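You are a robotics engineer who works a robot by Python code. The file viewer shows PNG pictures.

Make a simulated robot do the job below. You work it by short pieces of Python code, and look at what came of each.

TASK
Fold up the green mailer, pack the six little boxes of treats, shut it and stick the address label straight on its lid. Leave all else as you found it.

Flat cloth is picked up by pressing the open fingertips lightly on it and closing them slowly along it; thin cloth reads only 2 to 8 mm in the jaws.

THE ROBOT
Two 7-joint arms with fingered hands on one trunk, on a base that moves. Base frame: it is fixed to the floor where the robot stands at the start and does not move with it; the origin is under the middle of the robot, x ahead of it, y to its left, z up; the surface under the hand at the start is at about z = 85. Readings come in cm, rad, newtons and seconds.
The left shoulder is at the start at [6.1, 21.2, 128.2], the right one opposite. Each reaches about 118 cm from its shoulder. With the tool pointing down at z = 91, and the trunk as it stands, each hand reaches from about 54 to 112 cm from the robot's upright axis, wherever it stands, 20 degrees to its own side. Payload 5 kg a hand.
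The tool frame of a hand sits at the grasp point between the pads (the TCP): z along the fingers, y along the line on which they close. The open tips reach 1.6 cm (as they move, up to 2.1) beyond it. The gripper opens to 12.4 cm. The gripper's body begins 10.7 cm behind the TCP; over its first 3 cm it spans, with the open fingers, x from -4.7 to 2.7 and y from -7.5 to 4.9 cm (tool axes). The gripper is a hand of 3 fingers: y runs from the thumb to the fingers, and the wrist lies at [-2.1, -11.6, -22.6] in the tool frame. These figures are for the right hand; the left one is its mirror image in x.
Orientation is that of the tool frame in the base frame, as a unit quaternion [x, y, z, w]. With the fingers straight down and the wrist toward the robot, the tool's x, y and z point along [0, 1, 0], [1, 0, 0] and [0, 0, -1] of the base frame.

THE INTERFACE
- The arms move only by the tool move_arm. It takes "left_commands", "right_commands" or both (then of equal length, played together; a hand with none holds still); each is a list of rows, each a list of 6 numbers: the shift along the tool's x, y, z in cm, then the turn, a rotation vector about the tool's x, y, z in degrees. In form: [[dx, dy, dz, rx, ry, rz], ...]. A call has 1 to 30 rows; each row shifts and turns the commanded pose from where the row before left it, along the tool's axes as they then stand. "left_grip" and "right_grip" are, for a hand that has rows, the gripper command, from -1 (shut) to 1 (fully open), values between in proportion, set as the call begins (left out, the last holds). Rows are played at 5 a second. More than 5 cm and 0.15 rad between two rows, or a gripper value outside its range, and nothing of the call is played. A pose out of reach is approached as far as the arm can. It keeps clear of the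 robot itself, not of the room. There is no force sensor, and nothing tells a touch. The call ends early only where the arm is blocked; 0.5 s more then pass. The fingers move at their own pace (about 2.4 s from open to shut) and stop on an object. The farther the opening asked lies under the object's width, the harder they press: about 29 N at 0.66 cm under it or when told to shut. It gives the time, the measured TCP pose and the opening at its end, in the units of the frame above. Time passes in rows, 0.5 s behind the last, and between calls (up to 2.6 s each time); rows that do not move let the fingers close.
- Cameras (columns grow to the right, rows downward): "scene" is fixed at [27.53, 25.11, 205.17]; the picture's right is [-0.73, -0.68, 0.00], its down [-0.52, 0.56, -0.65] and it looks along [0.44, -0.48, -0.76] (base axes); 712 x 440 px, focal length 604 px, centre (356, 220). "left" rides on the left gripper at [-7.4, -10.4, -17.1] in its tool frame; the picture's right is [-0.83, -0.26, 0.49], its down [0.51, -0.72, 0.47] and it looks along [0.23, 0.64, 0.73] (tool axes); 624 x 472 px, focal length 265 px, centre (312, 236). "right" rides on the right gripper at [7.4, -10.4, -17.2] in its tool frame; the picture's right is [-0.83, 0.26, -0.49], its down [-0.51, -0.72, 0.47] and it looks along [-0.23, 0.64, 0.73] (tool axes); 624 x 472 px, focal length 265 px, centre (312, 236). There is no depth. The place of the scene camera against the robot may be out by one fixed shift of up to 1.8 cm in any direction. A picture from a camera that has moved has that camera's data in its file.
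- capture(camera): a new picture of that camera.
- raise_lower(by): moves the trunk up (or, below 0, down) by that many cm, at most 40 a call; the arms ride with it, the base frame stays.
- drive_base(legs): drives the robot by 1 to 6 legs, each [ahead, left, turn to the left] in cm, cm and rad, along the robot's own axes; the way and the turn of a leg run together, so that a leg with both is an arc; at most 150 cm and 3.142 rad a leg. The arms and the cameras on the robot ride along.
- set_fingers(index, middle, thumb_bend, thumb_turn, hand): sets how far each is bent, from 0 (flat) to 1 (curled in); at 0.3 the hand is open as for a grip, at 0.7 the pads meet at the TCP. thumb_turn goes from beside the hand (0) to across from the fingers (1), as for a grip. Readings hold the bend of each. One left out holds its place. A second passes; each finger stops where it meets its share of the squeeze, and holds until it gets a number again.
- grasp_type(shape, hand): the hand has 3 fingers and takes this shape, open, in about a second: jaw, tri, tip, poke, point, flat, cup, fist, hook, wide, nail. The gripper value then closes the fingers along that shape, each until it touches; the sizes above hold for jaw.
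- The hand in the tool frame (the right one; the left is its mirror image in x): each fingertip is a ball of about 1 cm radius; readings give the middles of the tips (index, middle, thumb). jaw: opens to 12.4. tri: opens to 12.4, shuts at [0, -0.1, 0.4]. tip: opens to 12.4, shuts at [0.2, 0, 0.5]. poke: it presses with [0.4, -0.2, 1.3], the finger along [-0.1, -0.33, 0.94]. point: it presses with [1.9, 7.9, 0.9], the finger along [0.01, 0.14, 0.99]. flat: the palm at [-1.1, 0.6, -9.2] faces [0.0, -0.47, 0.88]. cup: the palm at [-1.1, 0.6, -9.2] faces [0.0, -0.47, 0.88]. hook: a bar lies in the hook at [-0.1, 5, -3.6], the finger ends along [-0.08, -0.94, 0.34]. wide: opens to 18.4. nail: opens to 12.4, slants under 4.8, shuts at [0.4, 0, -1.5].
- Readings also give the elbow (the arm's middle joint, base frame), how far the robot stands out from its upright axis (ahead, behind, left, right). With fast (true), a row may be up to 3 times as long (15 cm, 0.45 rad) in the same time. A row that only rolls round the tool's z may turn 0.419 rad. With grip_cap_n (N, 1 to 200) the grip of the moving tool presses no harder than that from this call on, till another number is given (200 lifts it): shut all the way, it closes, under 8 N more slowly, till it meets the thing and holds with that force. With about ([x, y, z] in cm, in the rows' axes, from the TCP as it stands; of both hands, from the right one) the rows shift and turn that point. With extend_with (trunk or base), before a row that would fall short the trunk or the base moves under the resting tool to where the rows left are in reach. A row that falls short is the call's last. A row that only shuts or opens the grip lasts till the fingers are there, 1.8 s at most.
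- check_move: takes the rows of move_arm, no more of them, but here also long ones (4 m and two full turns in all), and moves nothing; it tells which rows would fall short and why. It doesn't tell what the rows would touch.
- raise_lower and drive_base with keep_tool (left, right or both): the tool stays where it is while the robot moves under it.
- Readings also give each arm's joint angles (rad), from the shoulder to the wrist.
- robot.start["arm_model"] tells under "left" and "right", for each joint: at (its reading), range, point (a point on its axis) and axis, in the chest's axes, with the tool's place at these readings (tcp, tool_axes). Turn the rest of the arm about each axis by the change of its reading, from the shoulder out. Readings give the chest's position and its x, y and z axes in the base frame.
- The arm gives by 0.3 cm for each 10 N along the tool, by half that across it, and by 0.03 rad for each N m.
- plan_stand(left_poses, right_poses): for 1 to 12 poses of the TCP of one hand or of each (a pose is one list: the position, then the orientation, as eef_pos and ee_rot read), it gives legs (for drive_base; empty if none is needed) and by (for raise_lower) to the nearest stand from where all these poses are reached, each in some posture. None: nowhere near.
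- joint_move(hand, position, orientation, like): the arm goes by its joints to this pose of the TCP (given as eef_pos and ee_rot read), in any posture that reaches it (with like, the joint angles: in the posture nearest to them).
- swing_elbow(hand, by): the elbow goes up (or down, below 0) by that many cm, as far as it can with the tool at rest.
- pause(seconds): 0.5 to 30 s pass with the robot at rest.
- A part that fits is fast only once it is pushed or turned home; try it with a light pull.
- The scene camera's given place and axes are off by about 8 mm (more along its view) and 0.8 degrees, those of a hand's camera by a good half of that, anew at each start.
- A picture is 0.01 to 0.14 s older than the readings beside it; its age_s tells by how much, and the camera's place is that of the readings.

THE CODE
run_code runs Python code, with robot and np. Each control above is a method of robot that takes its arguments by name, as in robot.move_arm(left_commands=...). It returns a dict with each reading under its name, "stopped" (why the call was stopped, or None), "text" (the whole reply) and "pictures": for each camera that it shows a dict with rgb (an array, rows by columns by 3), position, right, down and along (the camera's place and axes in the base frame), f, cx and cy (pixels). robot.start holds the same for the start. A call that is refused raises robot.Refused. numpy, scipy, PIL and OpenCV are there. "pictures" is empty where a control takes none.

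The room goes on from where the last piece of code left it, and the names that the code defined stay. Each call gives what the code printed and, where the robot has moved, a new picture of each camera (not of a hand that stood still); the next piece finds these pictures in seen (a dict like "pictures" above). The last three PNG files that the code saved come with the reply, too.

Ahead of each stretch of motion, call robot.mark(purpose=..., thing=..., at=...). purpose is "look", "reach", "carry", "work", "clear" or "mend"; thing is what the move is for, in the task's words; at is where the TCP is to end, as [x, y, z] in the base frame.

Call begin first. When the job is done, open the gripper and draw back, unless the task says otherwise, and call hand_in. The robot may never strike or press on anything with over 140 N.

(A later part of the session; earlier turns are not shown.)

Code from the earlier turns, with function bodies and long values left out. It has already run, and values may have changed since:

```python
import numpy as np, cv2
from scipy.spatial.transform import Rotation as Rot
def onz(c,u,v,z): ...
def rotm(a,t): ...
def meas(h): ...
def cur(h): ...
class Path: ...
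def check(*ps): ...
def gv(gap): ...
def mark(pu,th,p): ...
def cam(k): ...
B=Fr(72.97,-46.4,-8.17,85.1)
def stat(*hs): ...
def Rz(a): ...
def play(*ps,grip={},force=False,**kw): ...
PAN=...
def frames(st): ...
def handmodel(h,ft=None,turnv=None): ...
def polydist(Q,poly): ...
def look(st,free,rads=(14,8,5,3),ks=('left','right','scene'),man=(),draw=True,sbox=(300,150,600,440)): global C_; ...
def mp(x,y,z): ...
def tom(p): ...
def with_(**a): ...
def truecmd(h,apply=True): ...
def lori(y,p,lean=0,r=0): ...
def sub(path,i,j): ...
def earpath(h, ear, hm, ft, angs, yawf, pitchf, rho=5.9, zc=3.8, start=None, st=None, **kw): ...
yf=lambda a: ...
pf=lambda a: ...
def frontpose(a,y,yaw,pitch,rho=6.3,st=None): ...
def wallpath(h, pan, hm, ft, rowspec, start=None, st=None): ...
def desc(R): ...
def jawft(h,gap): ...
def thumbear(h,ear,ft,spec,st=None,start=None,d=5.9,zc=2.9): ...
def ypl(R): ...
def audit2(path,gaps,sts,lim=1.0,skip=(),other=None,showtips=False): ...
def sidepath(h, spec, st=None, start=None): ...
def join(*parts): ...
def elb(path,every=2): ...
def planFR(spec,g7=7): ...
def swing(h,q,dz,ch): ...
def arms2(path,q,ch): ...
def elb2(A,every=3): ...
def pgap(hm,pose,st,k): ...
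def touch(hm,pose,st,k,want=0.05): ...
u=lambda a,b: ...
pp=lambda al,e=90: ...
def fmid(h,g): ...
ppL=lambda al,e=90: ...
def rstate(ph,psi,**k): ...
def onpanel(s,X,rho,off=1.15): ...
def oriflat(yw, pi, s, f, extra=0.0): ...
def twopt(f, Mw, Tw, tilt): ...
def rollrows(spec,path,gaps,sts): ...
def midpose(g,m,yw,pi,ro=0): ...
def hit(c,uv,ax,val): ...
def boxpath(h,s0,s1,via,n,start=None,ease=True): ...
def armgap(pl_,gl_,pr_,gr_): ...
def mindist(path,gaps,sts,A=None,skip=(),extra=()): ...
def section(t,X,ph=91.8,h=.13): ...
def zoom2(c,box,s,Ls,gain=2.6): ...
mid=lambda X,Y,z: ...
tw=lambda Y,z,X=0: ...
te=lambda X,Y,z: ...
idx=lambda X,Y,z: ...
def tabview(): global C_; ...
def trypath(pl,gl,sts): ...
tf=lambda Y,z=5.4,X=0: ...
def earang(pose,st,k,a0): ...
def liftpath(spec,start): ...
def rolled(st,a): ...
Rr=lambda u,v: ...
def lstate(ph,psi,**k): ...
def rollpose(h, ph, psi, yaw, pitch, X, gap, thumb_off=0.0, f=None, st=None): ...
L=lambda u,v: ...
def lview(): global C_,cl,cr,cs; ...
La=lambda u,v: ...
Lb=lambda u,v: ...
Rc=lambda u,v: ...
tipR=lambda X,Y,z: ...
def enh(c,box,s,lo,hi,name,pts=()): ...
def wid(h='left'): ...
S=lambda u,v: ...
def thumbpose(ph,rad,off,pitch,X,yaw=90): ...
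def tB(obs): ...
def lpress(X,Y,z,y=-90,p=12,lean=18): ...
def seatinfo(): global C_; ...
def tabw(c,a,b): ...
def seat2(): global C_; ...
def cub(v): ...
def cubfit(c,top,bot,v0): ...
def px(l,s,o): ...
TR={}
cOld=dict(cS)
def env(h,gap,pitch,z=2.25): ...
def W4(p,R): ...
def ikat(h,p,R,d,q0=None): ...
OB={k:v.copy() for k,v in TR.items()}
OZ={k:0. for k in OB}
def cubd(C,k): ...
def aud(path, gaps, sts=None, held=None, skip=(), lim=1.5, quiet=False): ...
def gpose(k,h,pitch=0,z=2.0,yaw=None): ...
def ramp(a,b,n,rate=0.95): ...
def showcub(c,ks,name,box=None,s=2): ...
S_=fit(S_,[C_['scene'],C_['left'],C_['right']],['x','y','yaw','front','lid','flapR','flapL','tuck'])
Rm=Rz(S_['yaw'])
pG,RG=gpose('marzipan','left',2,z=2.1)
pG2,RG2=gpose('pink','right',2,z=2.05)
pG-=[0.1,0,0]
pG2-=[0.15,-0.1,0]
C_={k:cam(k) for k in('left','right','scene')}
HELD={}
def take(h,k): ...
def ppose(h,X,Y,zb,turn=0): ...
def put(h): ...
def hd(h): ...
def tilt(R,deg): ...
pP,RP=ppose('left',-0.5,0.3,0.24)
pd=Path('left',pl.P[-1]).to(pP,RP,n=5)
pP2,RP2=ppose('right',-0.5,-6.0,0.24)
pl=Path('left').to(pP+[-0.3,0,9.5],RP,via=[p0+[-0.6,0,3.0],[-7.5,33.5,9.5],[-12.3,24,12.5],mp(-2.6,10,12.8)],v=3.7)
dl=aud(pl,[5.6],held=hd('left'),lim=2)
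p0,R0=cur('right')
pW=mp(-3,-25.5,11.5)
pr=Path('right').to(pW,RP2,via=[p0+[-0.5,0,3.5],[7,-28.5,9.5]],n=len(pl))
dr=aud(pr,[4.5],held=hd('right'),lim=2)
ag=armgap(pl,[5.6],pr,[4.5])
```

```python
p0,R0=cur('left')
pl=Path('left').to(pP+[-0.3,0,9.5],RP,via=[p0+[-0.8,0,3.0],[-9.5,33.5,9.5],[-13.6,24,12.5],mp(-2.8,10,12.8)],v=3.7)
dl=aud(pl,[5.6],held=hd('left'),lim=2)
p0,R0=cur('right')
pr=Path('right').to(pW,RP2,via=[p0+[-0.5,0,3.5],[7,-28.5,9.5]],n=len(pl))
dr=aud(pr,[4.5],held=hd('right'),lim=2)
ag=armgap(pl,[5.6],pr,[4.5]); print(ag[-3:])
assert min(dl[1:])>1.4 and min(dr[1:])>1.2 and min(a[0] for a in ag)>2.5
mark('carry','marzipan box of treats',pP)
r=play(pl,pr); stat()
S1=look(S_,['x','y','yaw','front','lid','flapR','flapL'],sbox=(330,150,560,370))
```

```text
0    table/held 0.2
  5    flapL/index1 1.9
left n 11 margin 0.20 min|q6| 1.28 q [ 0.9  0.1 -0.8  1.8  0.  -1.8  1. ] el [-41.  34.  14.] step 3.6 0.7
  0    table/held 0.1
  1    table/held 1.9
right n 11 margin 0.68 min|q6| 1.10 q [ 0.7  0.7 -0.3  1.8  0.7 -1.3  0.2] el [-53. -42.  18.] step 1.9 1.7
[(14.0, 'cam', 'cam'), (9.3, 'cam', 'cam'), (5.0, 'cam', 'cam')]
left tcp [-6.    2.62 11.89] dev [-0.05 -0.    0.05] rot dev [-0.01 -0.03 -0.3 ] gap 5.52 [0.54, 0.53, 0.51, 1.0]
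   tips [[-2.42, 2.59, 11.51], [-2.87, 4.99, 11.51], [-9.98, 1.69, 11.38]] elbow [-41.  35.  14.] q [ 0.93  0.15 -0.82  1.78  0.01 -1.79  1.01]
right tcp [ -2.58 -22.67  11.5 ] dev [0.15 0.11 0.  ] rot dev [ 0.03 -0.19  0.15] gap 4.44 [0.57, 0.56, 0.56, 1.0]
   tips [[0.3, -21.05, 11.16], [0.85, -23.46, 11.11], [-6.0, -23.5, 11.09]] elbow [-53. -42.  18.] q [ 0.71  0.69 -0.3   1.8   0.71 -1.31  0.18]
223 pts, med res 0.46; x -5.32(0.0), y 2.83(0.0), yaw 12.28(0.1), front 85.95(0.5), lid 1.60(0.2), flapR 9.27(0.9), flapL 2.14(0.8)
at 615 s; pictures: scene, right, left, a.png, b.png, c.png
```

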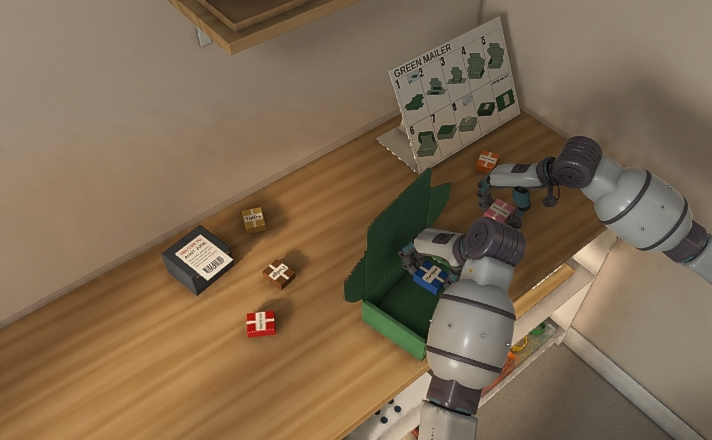

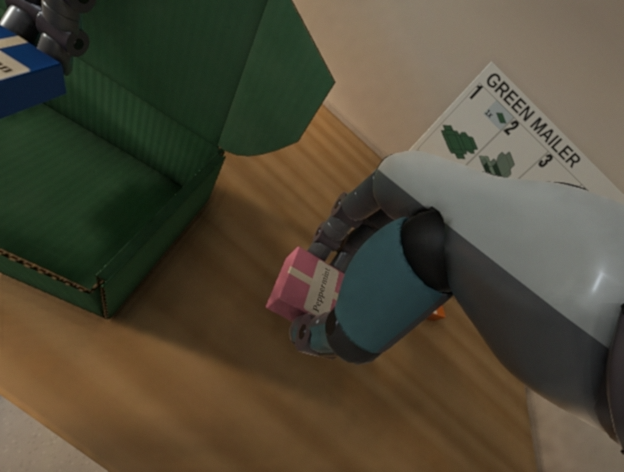

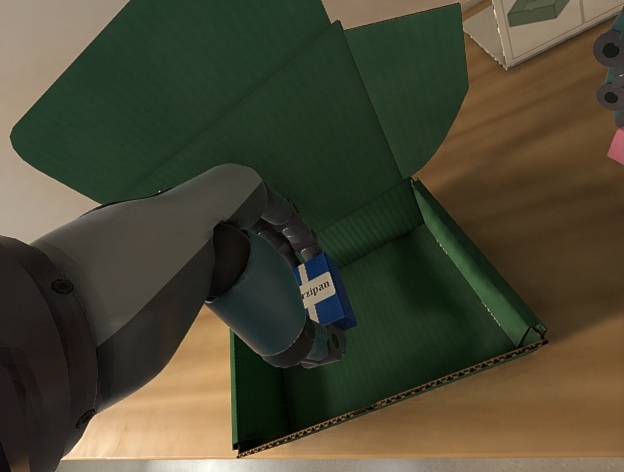

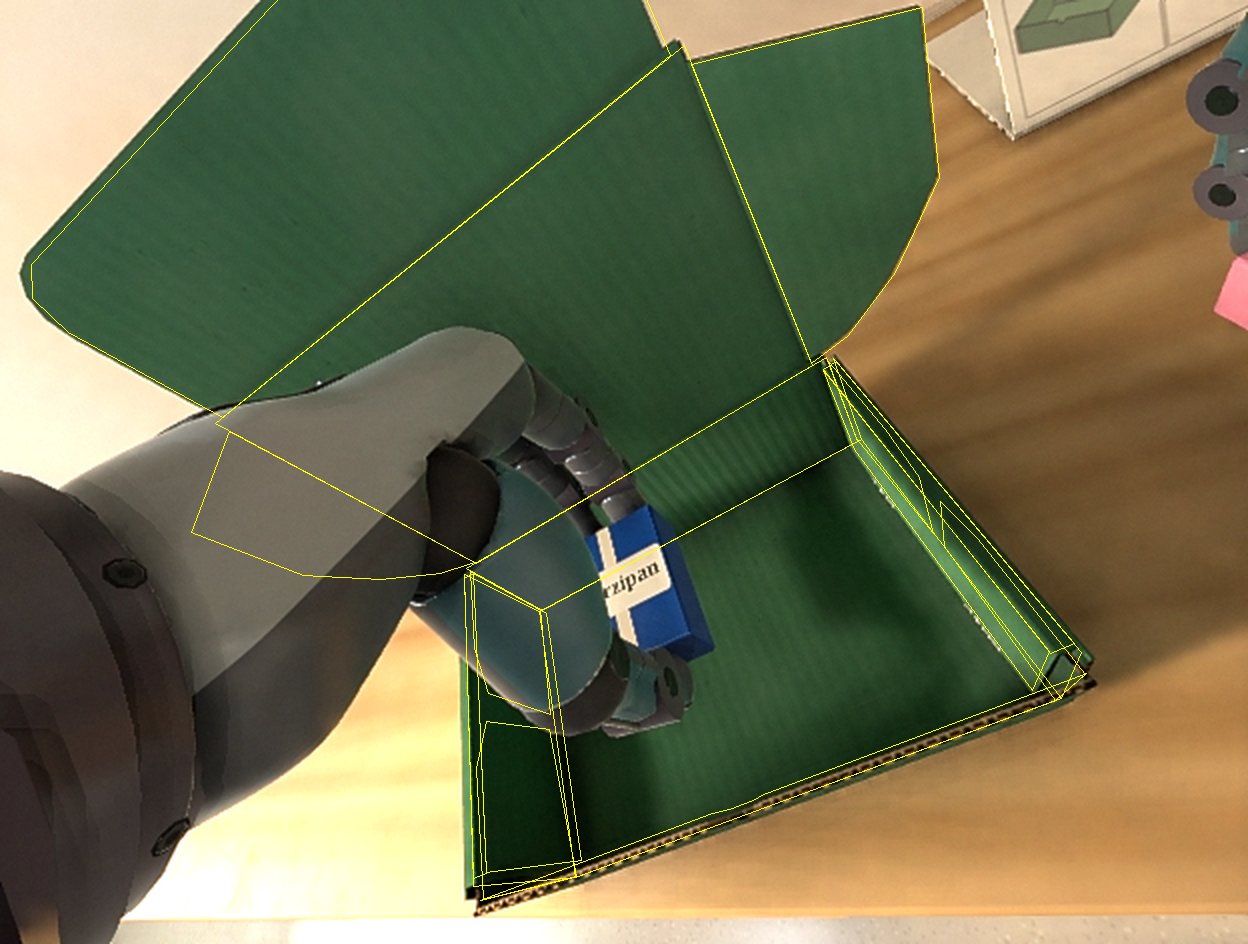

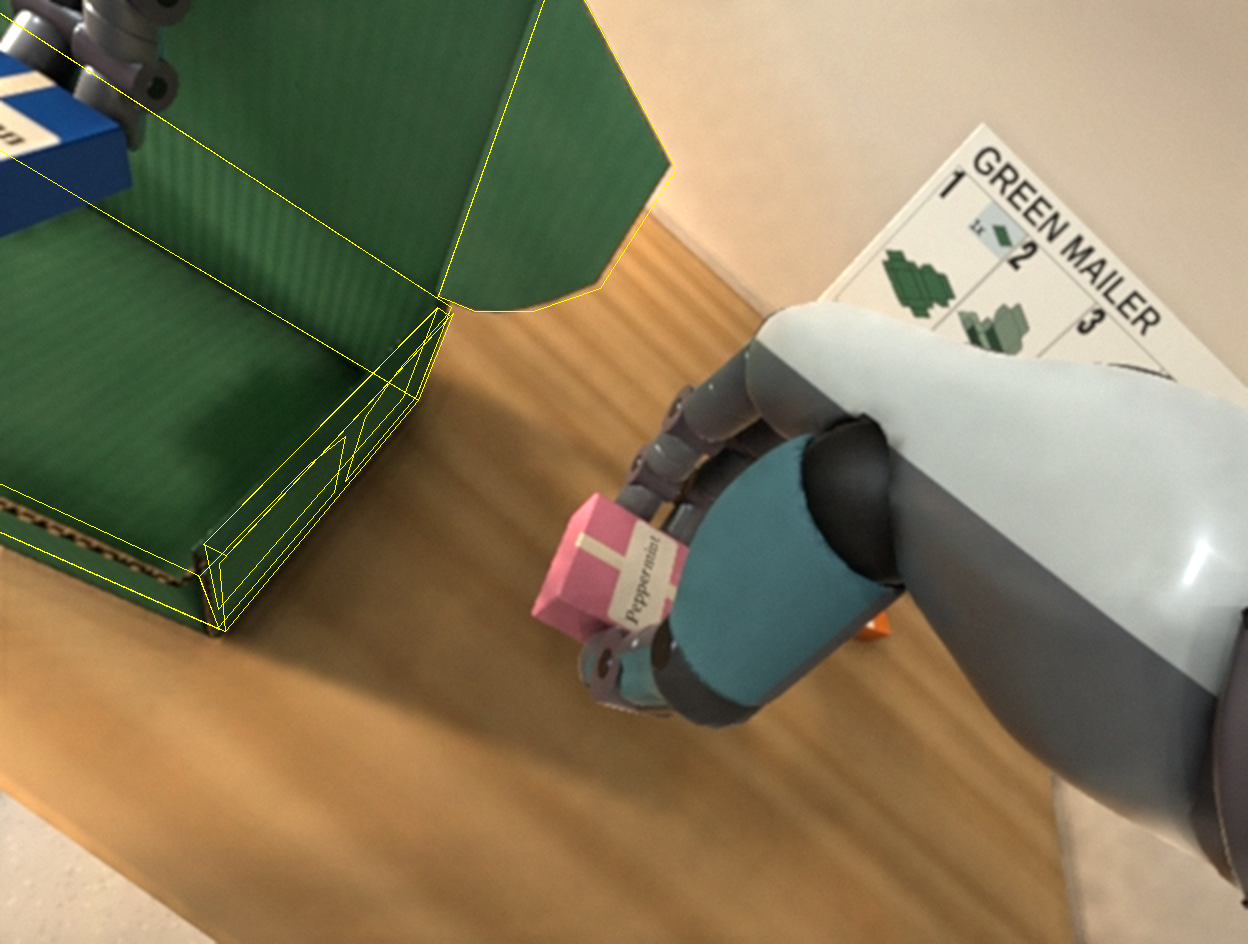

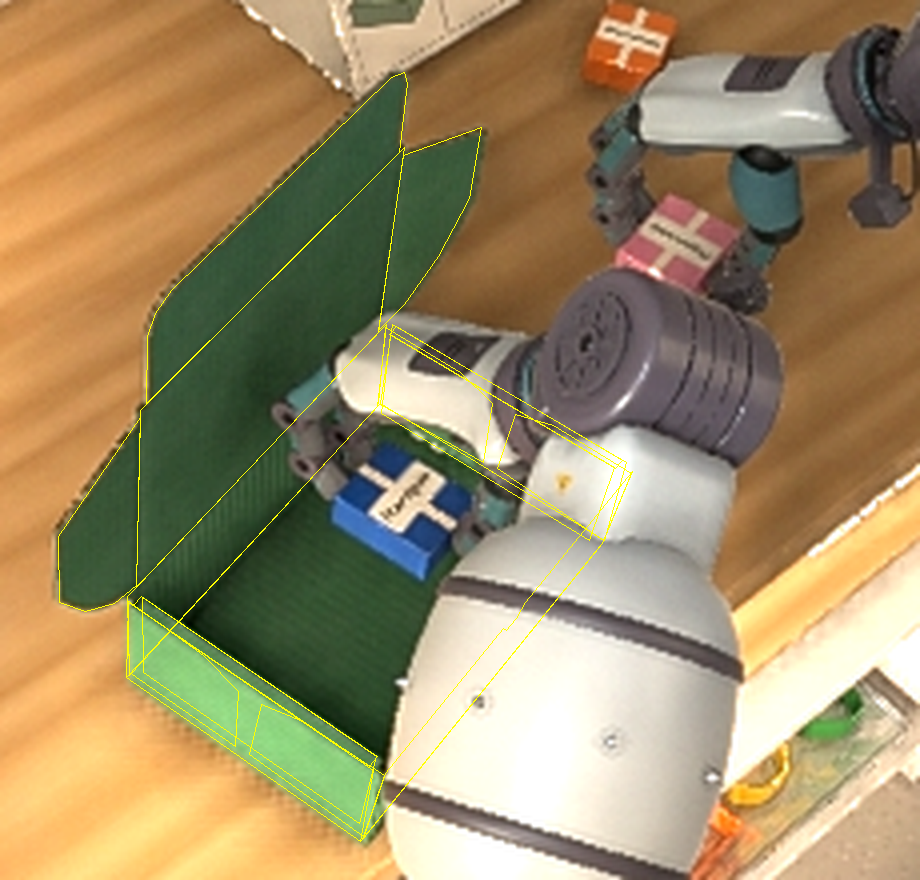

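```python
S_=dict(S1,x=-5.4,y=2.75,front=84.5); Rm=Rz(S_['yaw']); ex,ey=Rm[:,0],Rm[:,1]
pP,RP=ppose('left',-0.6,0.4,0.24-0.15)
pd=Path('left').to(pP+[0,0,1.2],RP,n=4).to(pP,RP,n=2); d=aud(pd,[5.6],held=hd('left'),lim=1.3)
r=play(pd); stat('left')
mark('clear','marzipan box of treats',pP+[0,0,9])
r=play(Path('left').wait(2),grip={'left':gv(7.0)}); put('left'); stat('left')
# plan: left out and to the raspberry, right in with the pink
pG,RG=gpose('raspberry','left',2,z=2.15); p0,R0=cur('left')
pl=Path('left').to(pG+[0,0,0.0],RG,via=[p0+[0,0,5],p0+[-0.3,0.5,9.3],mp(-3,10,12.8),[-13.3,24,12.5],[-7,35,11.5],pG+[-4,1.5,7],pG+[0,0,3.5]],v=3.8,w=0.13)
gl=ramp(7,7.9,len(pl.P)); dl=aud(pl,gl,lim=1.6)
pP2,RP2=ppose('right',-0.6,-5.9,0.24-0.05)
pr=Path('right').wait(3).to(pP2+[0,0,1.2],RP2,via=[mp(-2,-15,12.3),pP2+[-0.2,-1,9.5],pP2+[0,0,6]],v=3.0).to(pP2,RP2,n=2)
dr=aud(pr,[4.5],held=hd('right'),lim=1.6)
print([a[0] for a in armgap(pl,gl,pr,[4.5])])
```

```text
5    base/held 0.7 table/held 0.9
  6    base/held 0.1 table/held 0.3
left n 6 margin 0.21 min|q6| 1.62 q [ 0.8  0.2 -0.9  1.7 -0.  -1.6  1.1] el [-44.  35.  12.] step 2.1 0.1
left tcp [-5.64  2.57  2.13] dev [ 0.08 -0.13 -0.06] rot dev [-0.23 -0.15 -0.11] gap 5.53 [0.54, 0.53, 0.51, 1.0]
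   tips [[-2.06, 2.52, 1.76], [-2.49, 4.92, 1.74], [-9.62, 1.66, 1.61]] elbow [-45.  36.  12.] q [ 0.84  0.17 -0.87  1.68 -0.04 -1.61  1.06]
left tcp [-5.64  2.6   2.15] dev [ 0.09 -0.11 -0.04] rot dev [-0.19 -0.31 -0.18] gap 7.01 [0.47, 0.47, 0.47, 1.0]
   tips [[-1.0, 2.78, 1.82], [-1.64, 5.16, 1.74], [-10.01, 1.5, 1.59]] elbow [-45.  35.  12.] q [ 0.84  0.17 -0.87  1.69 -0.04 -1.61  1.06]
  0    marzipan/thumbT 0.2 base/thumbT 0.4 table/thumbT 0.7 front/thumb2 1.5
  1    front/thumb2 1.4 lid/middle1 1.5
  5    flapL/middle1 1.1 lid/middle1 1.5
  6    flapL/middle1 -0.1
  7    flapL/index1 -0.6
  8    flapL/index1 -0.4
  15    table/thumbT 0.6 raspberry/indexT 1.5
left n 15 margin 0.33 min|q6| 1.01 q [ 1.1  0.5 -0.6  1.1  1.  -1.  -0.3] el [-40.  52.  23.] step 3.6 2.9
  7    spineR/held 1.6 innerR/held 1.6
  8    spineR/held 1.2 innerR/held 1.2 sideR/held 1.3
  9    spineR/held 0.3 sideR/held 0.4 innerR/held 0.5
  12    marzipan/held 0.9 base/held 1.3 table/held 1.5
  13    base/held 0.7 marzipan/held 0.9 table/held 0.9
  14    base/held 0.1 table/held 0.3 marzipan/held 0.9 front/thumb1 1.5
right n 14 margin 0.57 min|q6| 1.31 q [ 0.7  0.4 -0.5  1.8  0.4 -1.3  0.4] el [-52. -31.  11.] step 2.8 0.1
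[8.9, 7.6, 9.1, 12.6, 13.9, 15.2, 16.6, 17.8, 18.8, 19.8, 21.0, 23.1, 25.9, 28.4, 30.4, 31.5]
at 618 s; pictures: scene, left
```

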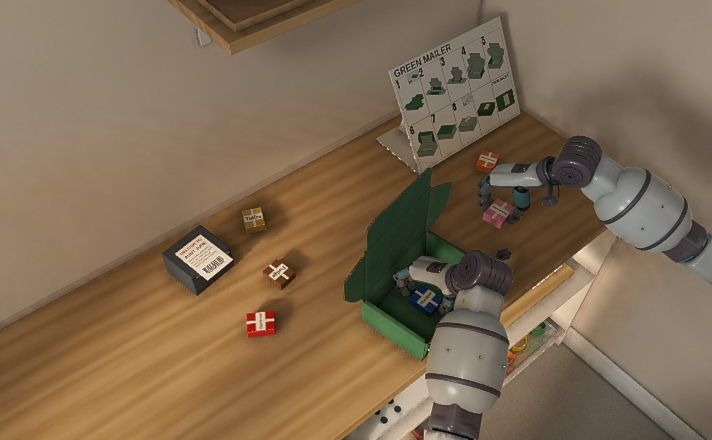

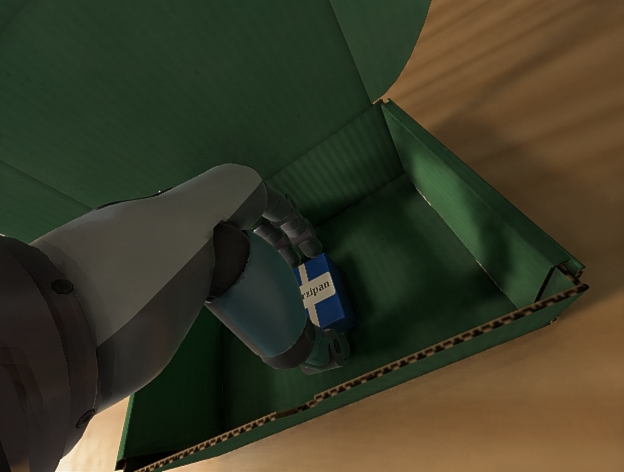

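```python
_hm={}
def hmc(h,gap):
    k=(h,round(float(gap),1))
    if k not in _hm: _hm[k]=handmodel(h,jawft(h,k[1]),1.0)
    return _hm[k]
def clr(h,p,R,gap,held,T,skip=()):
    hm=hmc(h,gap); CC=hm[0]@R.T+p; rr=hm[1]
    if held is not None: CC=np.vstack([CC,held[1]@R.T+p]); rr=np.r_[rr,np.zeros(len(held[1]))]
    D=[(49.1-CC[:,0]-rr).min()]
    for k in PAN:
        if k in skip or k[:3]=='ear' or k=='base': continue
        D.append((polydist((CC-T[k][1])@T[k][0],PAN[k][3])-rr-.12).min())
    for k in OB:
        if k not in skip: D.append((cubd(CC,k)-rr).min())
    return np.array(D)
def relax(path,gaps,held=None,i0=1,i1=None,target=2.0,st=None,skip=(),push=None,it=25):
    T=frames(st or S_); P=np.array([p for p,R in path.P]); n=len(P); i1=n-2 if i1 is None else (i1 if i1>0 else n-1+i1); D=np.zeros_like(P); h=path.h
    for _ in range(it):
        G=np.zeros_like(P); worst=9
        for i in range(i0,i1+1):
            g=gaps[min(i,len(gaps)-1)]; R=path.P[i][1]; d=clr(h,P[i]+D[i],R,g,held,T,skip); worst=min(worst,d.min()); bad=np.where(d<target)[0]
            if len(bad)==0: continue
            J=np.array([(clr(h,P[i]+D[i]+0.3*e,R,g,held,T,skip)-clr(h,P[i]+D[i]-0.3*e,R,g,held,T,skip))/0.6 for e in np.eye(3)]).T
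            for b in bad:
                v=J[b] if (d[b]>0.3 or push is None) else np.array(push,float); G[i]+=v/max(np.linalg.norm(v),.3)*min(1,(target-d[b]+0.05))*0.6/len(bad)**.5
        if worst>target-0.05: break
        Gs=G.copy(); Gs[1:]+=0.45*G[:-1]; Gs[:-1]+=0.45*G[1:]; Gs[:i0]=0; Gs[i1+1:]=0; D+=Gs*0.7
    path.P=[(P[i]+D[i],path.P[i][1]) for i in range(n)]; return path
p0,R0=cur('left')
pl=Path('left').to(pG,RG,via=[p0+[0,0,6],p0+[-0.5,0.5,10],mp(-4,10,13),[-15,24,12.5],[-8,36,11.5],pG+[-3,1.5,7.5],pG+[0,0,4]],v=3.8,w=0.13)
gl=ramp(7,7.9,len(pl.P)); relax(pl,gl,None,4,-3,2.0,push=(-1,0,0)); dl=aud(pl,gl,lim=1.6)
pr=Path('right').wait(2).to(pP2+[0,0,1.2],RP2,via=[mp(-2,-15,13),pP2+[-0.2,0,11],pP2+[0,0,6]],v=3.0).to(pP2,RP2,n=2)
relax(pr,[4.5],hd('right'),3,-5,1.5,push=(0,0,1)); dr=aud(pr,[4.5],held=hd('right'),lim=1.6)
print([a[0] for a in armgap(pl,gl,pr,[4.5])])
print(np.array([p for p,R in pl.P]).round(1).tolist()); print(np.array([tom(p) for p,R in pr.P]).round(1).tolist())
```

```text
0    marzipan/thumbT 0.2 base/thumbT 0.4 table/thumbT 0.7 front/thumb2 1.5
  1    front/thumb2 1.4 lid/middle1 1.5
  15    table/thumbT 0.6 raspberry/indexT 1.5
left n 15 margin 0.32 min|q6| 1.01 q [ 1.1  0.5 -0.6  1.1  1.  -1.  -0.3] el [-40.  52.  23.] step 4.8 2.9
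  8    spineR/held 1.5 innerR/held 1.5
  11    marzipan/held 0.9 base/held 1.3 table/held 1.5
  12    base/held 0.7 marzipan/held 0.9 table/held 0.9
  13    base/held 0.1 table/held 0.3 marzipan/held 0.9 front/thumb1 1.5
right n 13 margin 0.55 min|q6| 1.31 q [ 0.7  0.4 -0.5  1.8  0.4 -1.3  0.4] el [-52. -31.  11.] step 3.1 0.1
[8.9, 7.4, 8.7, 9.5, 10.9, 12.3, 13.9, 16.0, 17.3, 17.9, 20.2, 23.5, 26.2, 28.7, 30.5, 31.5]
[[-5.7, 2.7, 2.2], [-5.9, 3.0, 5.8], [-6.9, 4.9, 8.8], [-8.0, 8.0, 10.5], [-8.8, 11.4, 11.3], [-9.5, 15.0, 11.7], [-10.4, 18.7, 11.8], [-10.9, 22.9, 11.7], [-9.4, 26.7, 11.4], [-5.2, 29.0, 10.9], [-1.5, 31.1, 10.3], [1.5, 33.1, 9.5], [4.7, 34.6, 8.6], [8.1, 35.5, 7.3], [11.2, 35.8, 5.4], [12.7, 35.6, 2.1]]
[[-2.8, -25.5, 11.5], [-2.8, -25.5, 11.5], [-2.8, -25.5, 11.5], [-2.6, -22.7, 11.9], [-2.3, -19.8, 12.2], [-2.0, -17.0, 12.3], [-1.7, -14.2, 12.3], [-1.4, -11.3, 12.1], [-1.1, -8.6, 11.4], [-0.8, -6.6, 9.0], [-0.6, -5.8, 6.3], [-0.6, -5.7, 3.4], [-0.6, -5.7, 2.8], [-0.6, -5.7, 2.2]]
at 618 s; pictures: none, as the robot has not moved
```

```python
pl.P.insert(-1,(pG+[-0.3,0,1.5],RG)); gl.append(gl[-1])
mark('carry','pink box of treats',pP2)
r=play(pl,pr,grip={'left':gv(7.9)}); stat()
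C_={k:cam(k) for k in('left','right','scene')}
put('right')
showcub(C_['left'],OB,'a.png',(220,180,440,400),4); showcub(C_['right'],OB,'b.png',(100,140,440,440),3)
```

```text
left tcp [12.87 35.56  2.13] dev [ 0.2  -0.07 -0.02] rot dev [-0.38 -0.32 -0.1 ] gap 7.94 [0.45, 0.45, 0.44, 0.99]
   tips [[16.59, 32.37, 1.82], [17.9, 34.43, 1.82], [8.53, 38.1, 1.54]] elbow [-40.  52.  23.] q [ 1.05  0.52 -0.6   1.12  0.99 -1.01 -0.35]
right tcp [-4.7  -2.99  2.2 ] dev [ 0.04 -0.1  -0.04] rot dev [ 0.07 -0.34  0.19] gap 4.42 [0.56, 0.57, 0.55, 1.0]
   tips [[-1.82, -1.53, 1.8], [-1.29, -3.81, 1.82], [-8.08, -3.78, 1.77]] elbow [-52. -31.  11.] q [ 0.68  0.44 -0.54  1.81  0.36 -1.3   0.41]
at 622 s; pictures: scene, right, left, a.png, b.png
```

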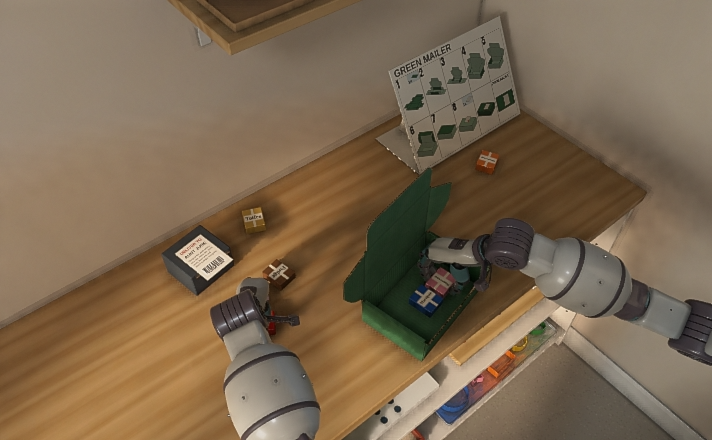

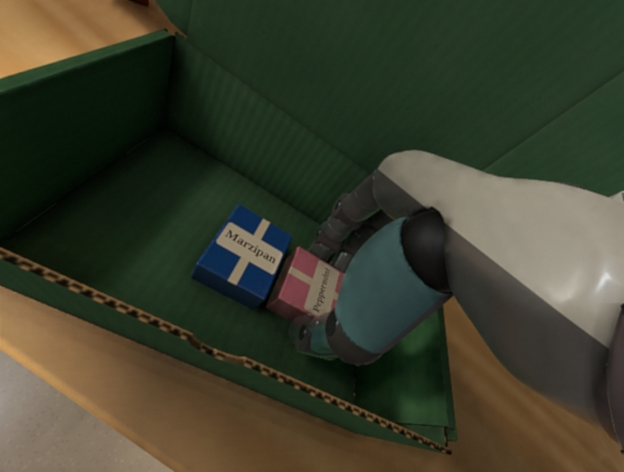

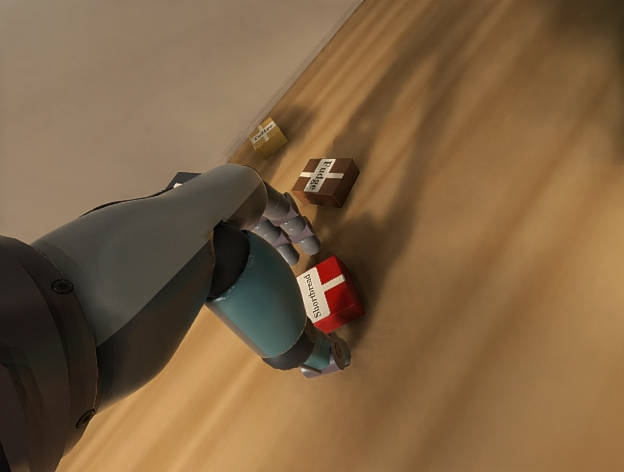

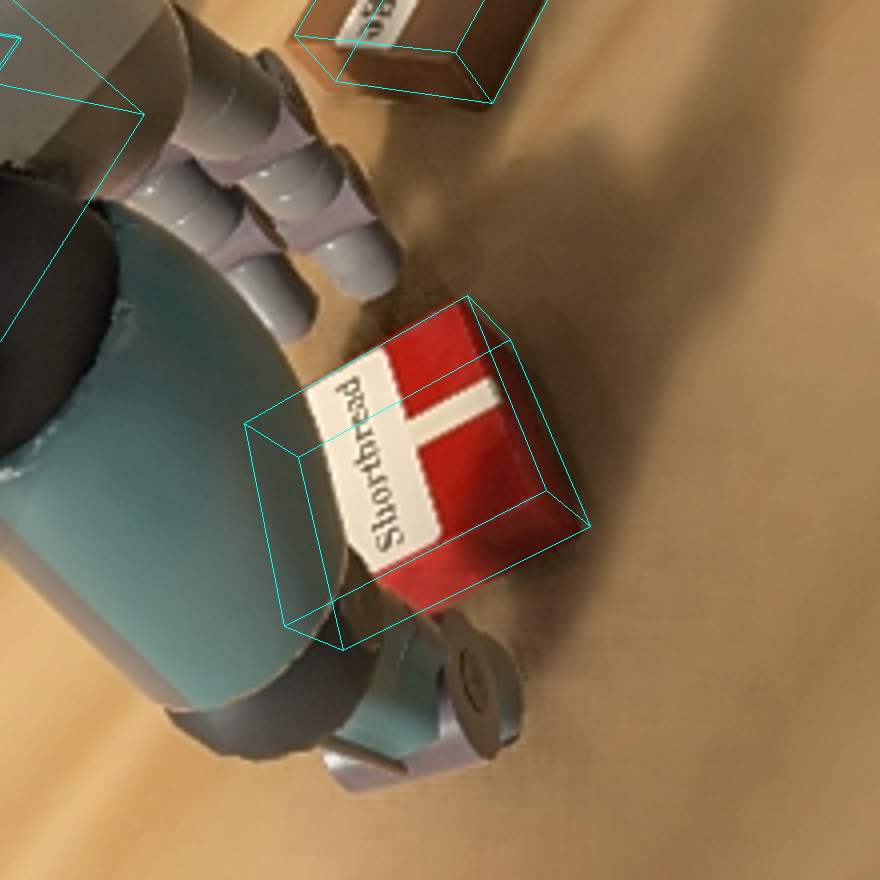

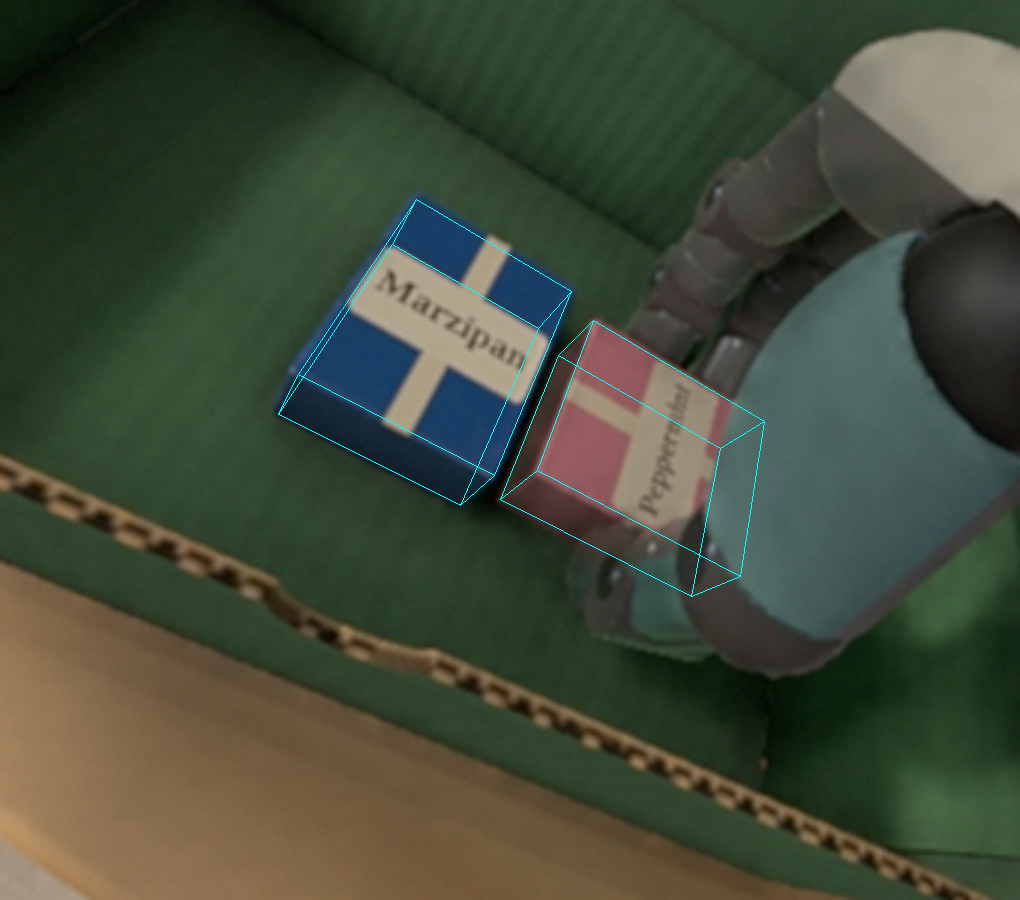

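```python
mark('reach','shortbread box of treats',cur('left')[0])
r=play(Path('left').wait(2),Path('right').wait(2),grip={'left':-1,'right':gv(5.9)},grip_cap_n=12); stat()
take('left','raspberry')
pP,RP=ppose('left',-0.6,6.6,0.24-0.05); p0,R0=cur('left')
pl=Path('left').to(pP+[0,0,1.2],RP,via=[p0+[-0.8,0,4.5],[2,35,11],[-13,29,13],[-12,16,13],pP+[-0.5,0,11],pP+[0,0,6]],v=3.5).to(pP,RP,n=2)
relax(pl,[4.5],hd('left'),3,-5,1.9,push=(-1,0,0.3)); dl=aud(pl,[4.5],held=hd('left'),lim=1.6)
pO,RO=gpose('orange','right',6,z=2.1); p0,R0=cur('right')
pr=Path('right').to(pO+[-0.3,0,1.8],RO,via=[p0+[0,0,6],p0+[-0.3,-0.5,10],mp(-2.5,-16,13),[2,-28,12],pO+[-3,1,8],pO+[0,0,4.5]],v=3.6).to(pO,RO,n=1)
gr=ramp(5.9,7.9,len(pr.P)); relax(pr,gr,None,3,-4,1.9,push=(-1,0,0.3)); dr=aud(pr,gr,lim=1.6)
print([a[0] for a in armgap(pl,[4.5],pr,gr)]); check(pl,pr)
```

```text
left tcp [12.82 35.56  2.09] dev [ 0.15 -0.07 -0.06] rot dev [-0.38 -0.32 -0.1 ] gap 4.46 [0.57, 0.57, 0.56, 1.0]
   tips [[14.93, 33.31, 1.71], [16.23, 35.41, 1.81], [9.72, 37.44, 1.7]] elbow [-40.  52.  23.] q [ 1.05  0.51 -0.6   1.12  0.99 -1.01 -0.35]
right tcp [-4.66 -3.02  2.19] dev [ 0.08 -0.13 -0.05] rot dev [ 0.07 -0.34  0.19] gap 5.82 [0.51, 0.51, 0.52, 1.0]
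   tips [[-0.98, -1.41, 1.82], [-0.45, -3.77, 1.86], [-8.69, -3.93, 1.61]] elbow [-52. -31.  11.] q [ 0.68  0.44 -0.54  1.81  0.36 -1.3   0.41]
  0    table/held 0.0
  8 BIG   
  12    innerL/held 0.0 spineL/held 0.2 sideL/held 0.8
  14    marzipan/held 0.8 base/held 1.2 table/held 1.4
  15    base/held 0.6 marzipan/held 0.8 table/held 0.8
  16    base/held 0.0 table/held 0.2 marzipan/held 0.8
left n 16 margin 0.33 min|q6| 1.02 q [ 0.8  0.3 -0.8  1.8  0.  -1.6  1. ] el [-47.  41.  12.] step 5.0 3.1
  0    pink/thumbT 0.4 base/thumbT 0.5 table/thumbT 0.7 front/thumb1 1.5
  14    card/middle1 0.8
  15    card/middle1 -0.6
  16    card/middle1 -0.9 table/thumbT 0.2 orange/indexT 1.4
right n 16 margin 0.36 min|q6| 1.00 q [ 1.3  0.5 -0.3  0.4  1.2 -1.  -1.1] el [-35. -34.  32.] step 4.2 1.1
[31.5, 30.5, 30.2, 30.6, 31.8, 33.3, 34.9, 35.7, 35.2, 34.7, 34.5, 34.2, 33.0, 32.1, 31.9, 30.5, 29.4]
16 rows; every row is in reach
left fingertips at the last pose, as now bent (base frame): [[70.2, -37.2, 87.0], [70.1, -34.8, 87.1], [63.6, -36.8, 86.9]]
right fingertips at the last pose, as now bent (base frame): [[87.2, -89.0, 87.0], [88.0, -91.2, 87.0], [80.0, -92.4, 86.2]]
at 624 s; pictures: scene, right, left
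```

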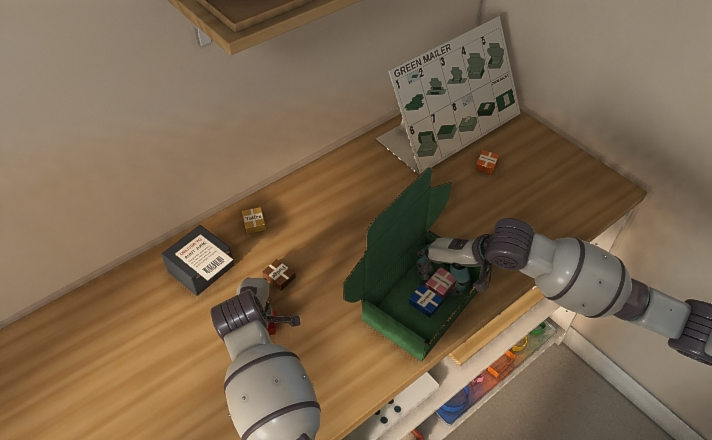

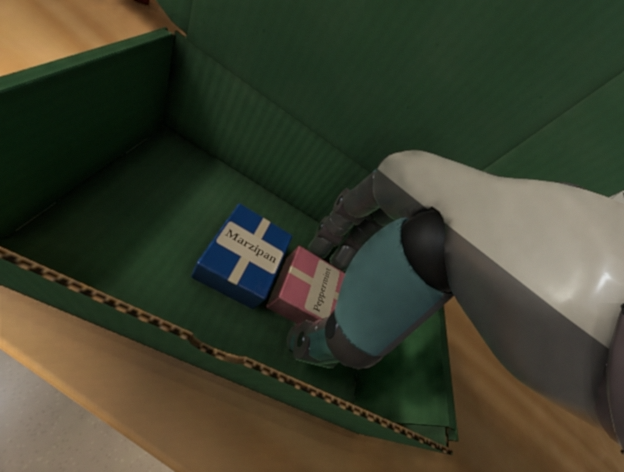

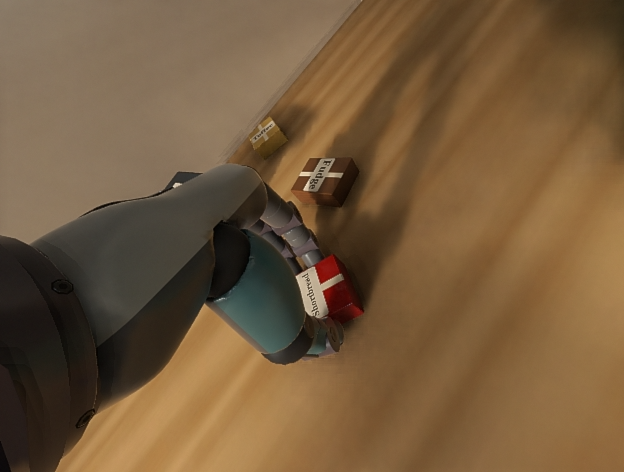

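```python
from scipy.interpolate import PchipInterpolator
for uv in ((417,170),(521,112)): print('card foot',B.l(onz(cOld,*uv,85.1)).round(1))
def spl(h,pts,R1,v=3.6,start=None,rot=(0.0,1.0),slow=(2.4,1.2),w=7.5):
    path=Path(h,start); p0,R0=path.P[-1]; Q=np.array([p0]+[np.array(p,float) for p in pts]); t=np.r_[0,np.cumsum(np.linalg.norm(np.diff(Q,axis=0),axis=1))]
    D=PchipInterpolator(t,Q)(np.linspace(0,t[-1],400)); s=np.r_[0,np.cumsum(np.linalg.norm(np.diff(D,axis=0),axis=1))]; L=s[-1]
    ang=np.degrees(np.linalg.norm(Rot.from_matrix(R1@R0.T).as_rotvec()))
    u=np.clip((s/L-rot[0])/(rot[1]-rot[0]),0,1); u=0.6*u+0.4*(3*u*u-2*u**3)
    vel=np.minimum(v,np.minimum(slow[0]+0.45*s,slow[1]+0.45*(L-s))); dt=np.maximum(np.diff(s)/vel[1:],np.diff(u)*ang/w); tau=np.r_[0,np.cumsum(dt)]; n=int(np.ceil(tau[-1]))
    rv=Rot.from_matrix(R1@R0.T).as_rotvec()
    for tt in np.linspace(0,tau[-1],n+1)[1:]:
        path.P.append((np.array([np.interp(tt,tau,D[:,j]) for j in range(3)]),Rot.from_rotvec(rv*np.interp(tt,tau,u)).as_matrix()@R0))
    return path
p0,R0=cur('left')
pl=spl('left',[p0+[-2,0,3.5],[-1,35,9.5],[-11.3,26,11.8],mp(-2.8,14,12.1),pP+[-0.3,0.8,9.3],pP+[0,0,6],pP],RP,rot=(0.1,0.7))
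relax(pl,[4.5],hd('left'),3,-4,1.6,push=(-1,0,0.3)); dl=aud(pl,[4.5],held=hd('left'),lim=1.6)
pO,RO=gpose('orange','right',4,z=2.2); p0,R0=cur('right')
pr=spl('right',[p0+[0,0,5],p0+[-0.2,-1,8.8],mp(-2,-15,11.7),[3.5,-28,10.5],pO+[-3,1.5,5.5],pO+[-0.3,0,2.5],pO],RO,rot=(0.3,0.85))
gr=ramp(5.9,7.9,len(pr.P)); relax(pr,gr,None,3,-4,1.8,push=(-1,0,0.3)); dr=aud(pr,gr,lim=1.6)
check(pl,pr)
```

```text
card foot [ 27.9 -25.9   0. ]
card foot [ 26.6 -68.4   0. ]
  0    table/held 0.0
  17    marzipan/held 0.8 base/held 1.4
  18    base/held 0.0 table/held 0.2 marzipan/held 0.8
left n 18 margin 0.22 min|q6| 1.02 q [ 0.8  0.3 -0.8  1.8  0.  -1.6  1. ] el [-46.  41.  12.] step 3.5 5.1
  0    pink/thumbT 0.4 base/thumbT 0.5 table/thumbT 0.7 front/thumb1 1.5
  16    card/middle1 -0.3
  17    card/middle1 -0.9
  18    card/middle1 -1.0 table/thumbT 0.5 orange/indexT 1.4
right n 18 margin 0.30 min|q6| 1.01 q [ 1.3  0.5 -0.3  0.3  1.1 -1.  -1.1] el [-34. -34.  33.] step 3.5 2.0
18 rows; every row is in reach
left fingertips at the last pose, as now bent (base frame): [[70.2, -37.2, 87.0], [70.1, -34.8, 87.1], [63.6, -36.8, 86.9]]
right fingertips at the last pose, as now bent (base frame): [[87.2, -89.0, 87.0], [88.0, -91.2, 87.0], [80.0, -92.4, 86.5]]
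at 624 s; pictures: scene
```

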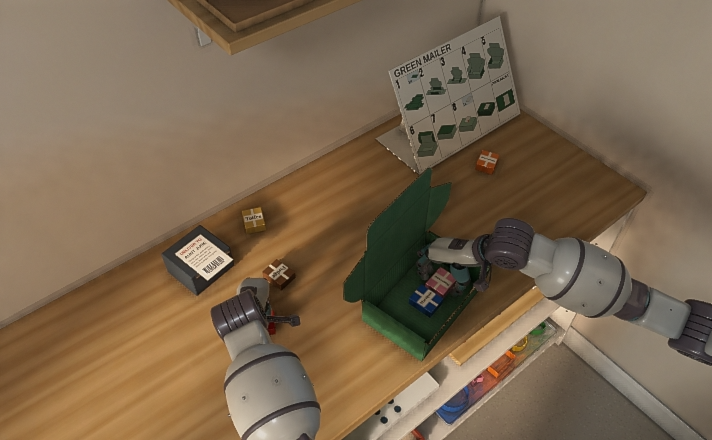

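```python
mark('carry','shortbread box of treats',pP)
r=play(pl,pr,grip={'right':gv(7.9)}); stat(); put('left')
C_={k:cam(k) for k in('left','right','scene')}
showcub(C_['left'],OB,'a.png',(200,140,540,440),3); showcub(C_['right'],OB,'b.png',(184,180,404,400),4)
```

```text
left tcp [-7.18  8.96  2.31] dev [ 0.01  0.04 -0.03] rot dev [-0.36 -0.18 -0.43] gap 4.43 [0.58, 0.57, 0.56, 1.0]
   tips [[-4.11, 8.72, 1.91], [-4.56, 11.07, 2.07], [-10.73, 8.26, 1.95]] elbow [-46.  41.  12.] q [ 0.8   0.29 -0.83  1.8   0.03 -1.59  1.02]
right tcp [ 17.03 -42.64   1.92] dev [ 0.13 -0.04 -0.28] rot dev [ 0.16 -0.32  0.04] gap 7.73 [0.45, 0.45, 0.46, 1.0]
   tips [[20.96, -39.67, 1.78], [22.12, -41.81, 1.82], [12.65, -44.97, 1.2]] elbow [-33. -33.  33.] q [ 1.34  0.48 -0.31  0.3   1.13 -1.   -1.09]
at 628 s; pictures: scene, right, left, a.png, b.png
```

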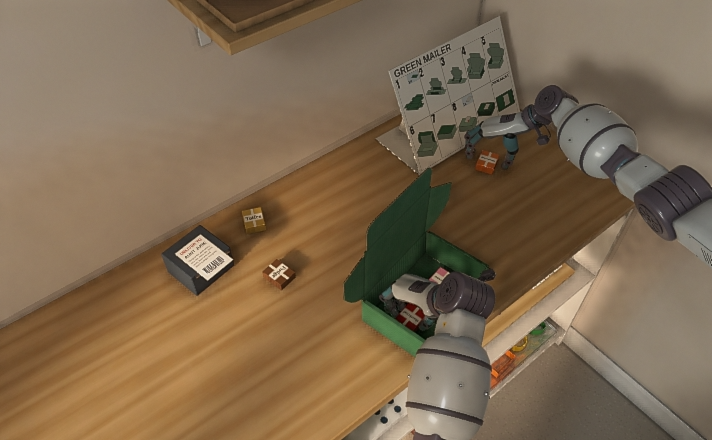

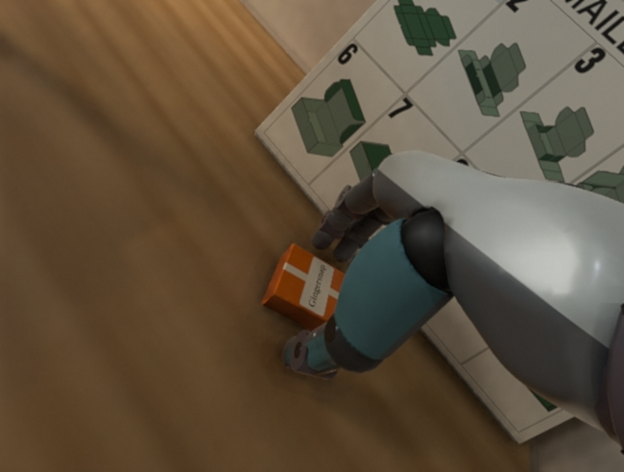

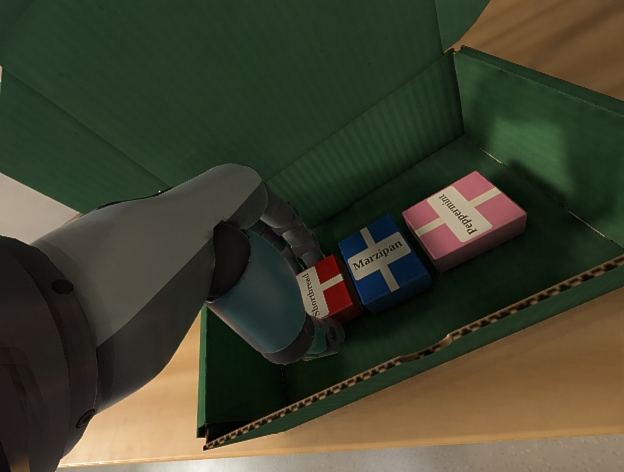

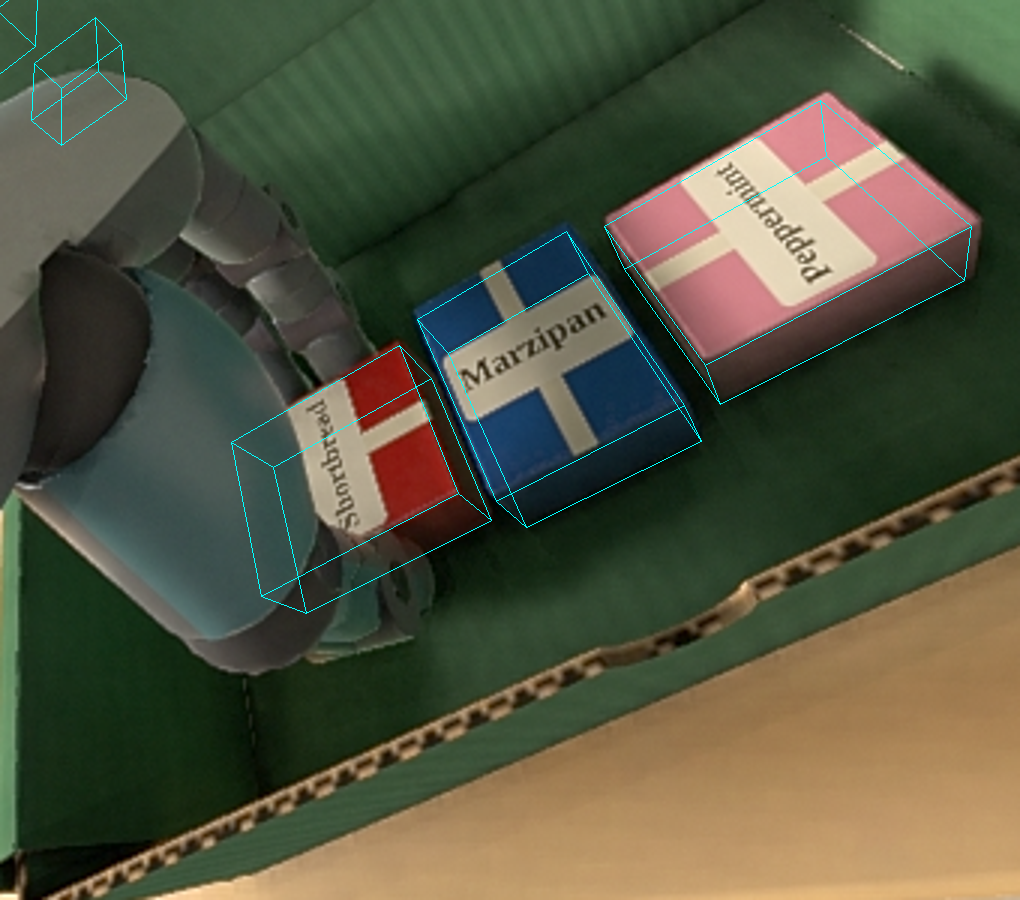

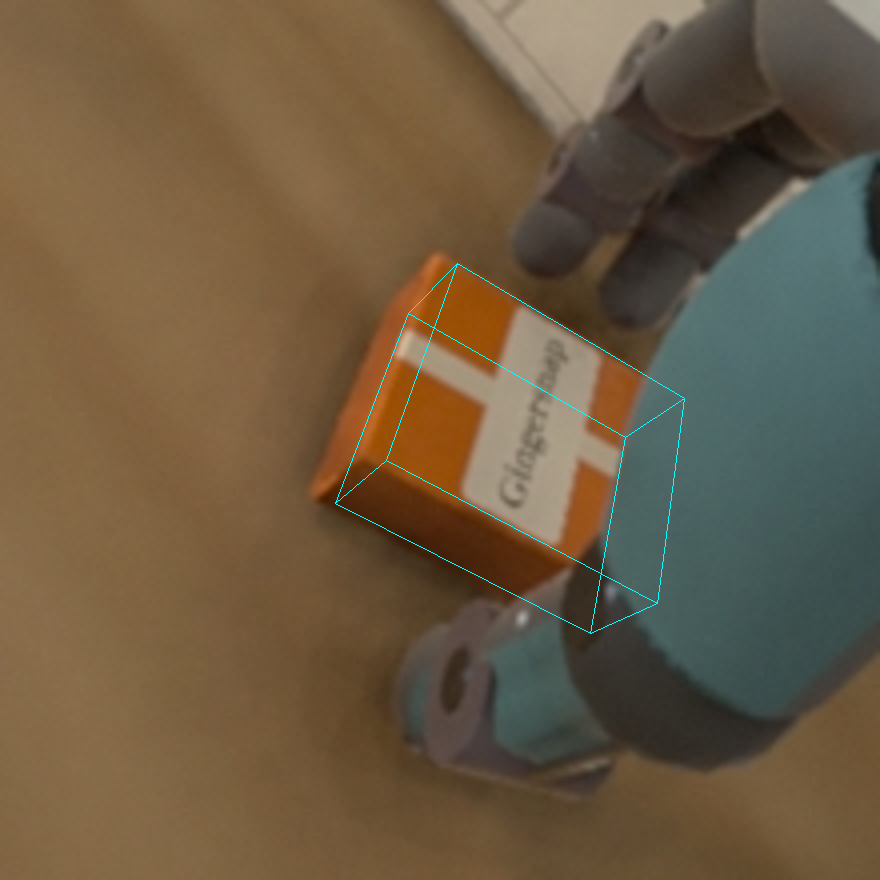

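```python
OB['orange'][:2]+=[-0.23,0.44]
mark('reach','gingersnap box of treats',cur('right')[0])
r=play(Path('left').wait(2),Path('right').wait(2),grip={'right':-1,'left':gv(5.9)},grip_cap_n=12); stat()
take('right','orange')
pP2,RP2=ppose('right',-0.6,-6.0,0.24+2.35-0.2); p0,R0=cur('right')
pr=spl('right',[p0+[-2,1,3.5],[5,-29,10],mp(-2,-15,12.2),pP2+[-0.2,-0.8,7],pP2+[0,0,4],pP2],RP2,rot=(0.1,0.7))
relax(pr,[4.5],hd('right'),3,-4,1.7,push=(-1,0,0.3)); dr=aud(pr,[4.5],held=hd('right'),lim=1.6)
pG,RG=gpose('fudge','left',2,z=2.15); p0,R0=cur('left')
pl=spl('left',[p0+[0,0,5],p0+[-0.4,1,8.6],mp(-3.2,14,11.6),[-11.8,24,11.3],[-3,29,10.3],[12,27,8.5],pG+[-0.5,0,3.0],pG],RG,rot=(0.3,0.85),v=3.9)
gl=ramp(5.9,8.6,len(pl.P),0.5); relax(pl,gl,None,3,-4,1.8,push=(-1,0,0.3)); dl=aud(pl,ramp(5.9,8.6,len(pl.P)),lim=1.6)
print([a[0] for a in armgap(pl,gl,pr,[4.5])])
```

```text
left tcp [-7.06  8.86  2.22] dev [ 0.13 -0.06 -0.12] rot dev [-0.36 -0.18 -0.43] gap 5.91 [0.51, 0.51, 0.5, 1.0]
   tips [[-3.06, 8.81, 1.88], [-3.57, 11.15, 1.8], [-10.97, 7.98, 1.79]] elbow [-46.  41.  12.] q [ 0.8   0.29 -0.83  1.8   0.03 -1.59  1.02]
right tcp [ 17.16 -42.67   1.97] dev [ 0.26 -0.07 -0.23] rot dev [ 0.06 -0.27  0.04] gap 4.38 [0.57, 0.57, 0.56, 1.0]
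   tips [[19.44, -40.56, 1.79], [20.61, -42.61, 1.72], [14.18, -44.31, 1.41]] elbow [-33. -33.  33.] q [ 1.34  0.48 -0.31  0.3   1.13 -1.   -1.08]
  0    card/middle1 -0.3 table/held 0.2
  1    card/middle1 1.0
  16    pink/held 1.6
  17    pink/held 0.2 marzipan/held 1.0
right n 17 margin 0.30 min|q6| 1.01 q [ 0.7  0.5 -0.5  1.9  0.4 -1.3  0.4] el [-51. -32.  12.] step 3.5 1.9
  0    raspberry/thumbT 0.3 base/thumbT 0.6 table/thumbT 0.8
  14 BIG   
  16    flapL/fore 1.5
  17    flapL/fore 0.2 fudge/indexT 1.4
  18    flapL/fore -0.5 table/thumbT 0.6 fudge/indexT 1.2
left n 18 margin 0.22 min|q6| 1.06 q [ 1.2  0.2 -0.7  0.9  0.3 -1.1  0.6] el [-33.  37.  24.] step 6.7 0.1
[28.7, 31.0, 31.5, 33.2, 34.9, 35.5, 35.3, 34.9, 32.8, 30.5, 27.7, 25.3, 23.3, 21.8, 17.9, 17.3, 18.5, 18.7, 18.3]
at 630 s; pictures: scene, right, left
```

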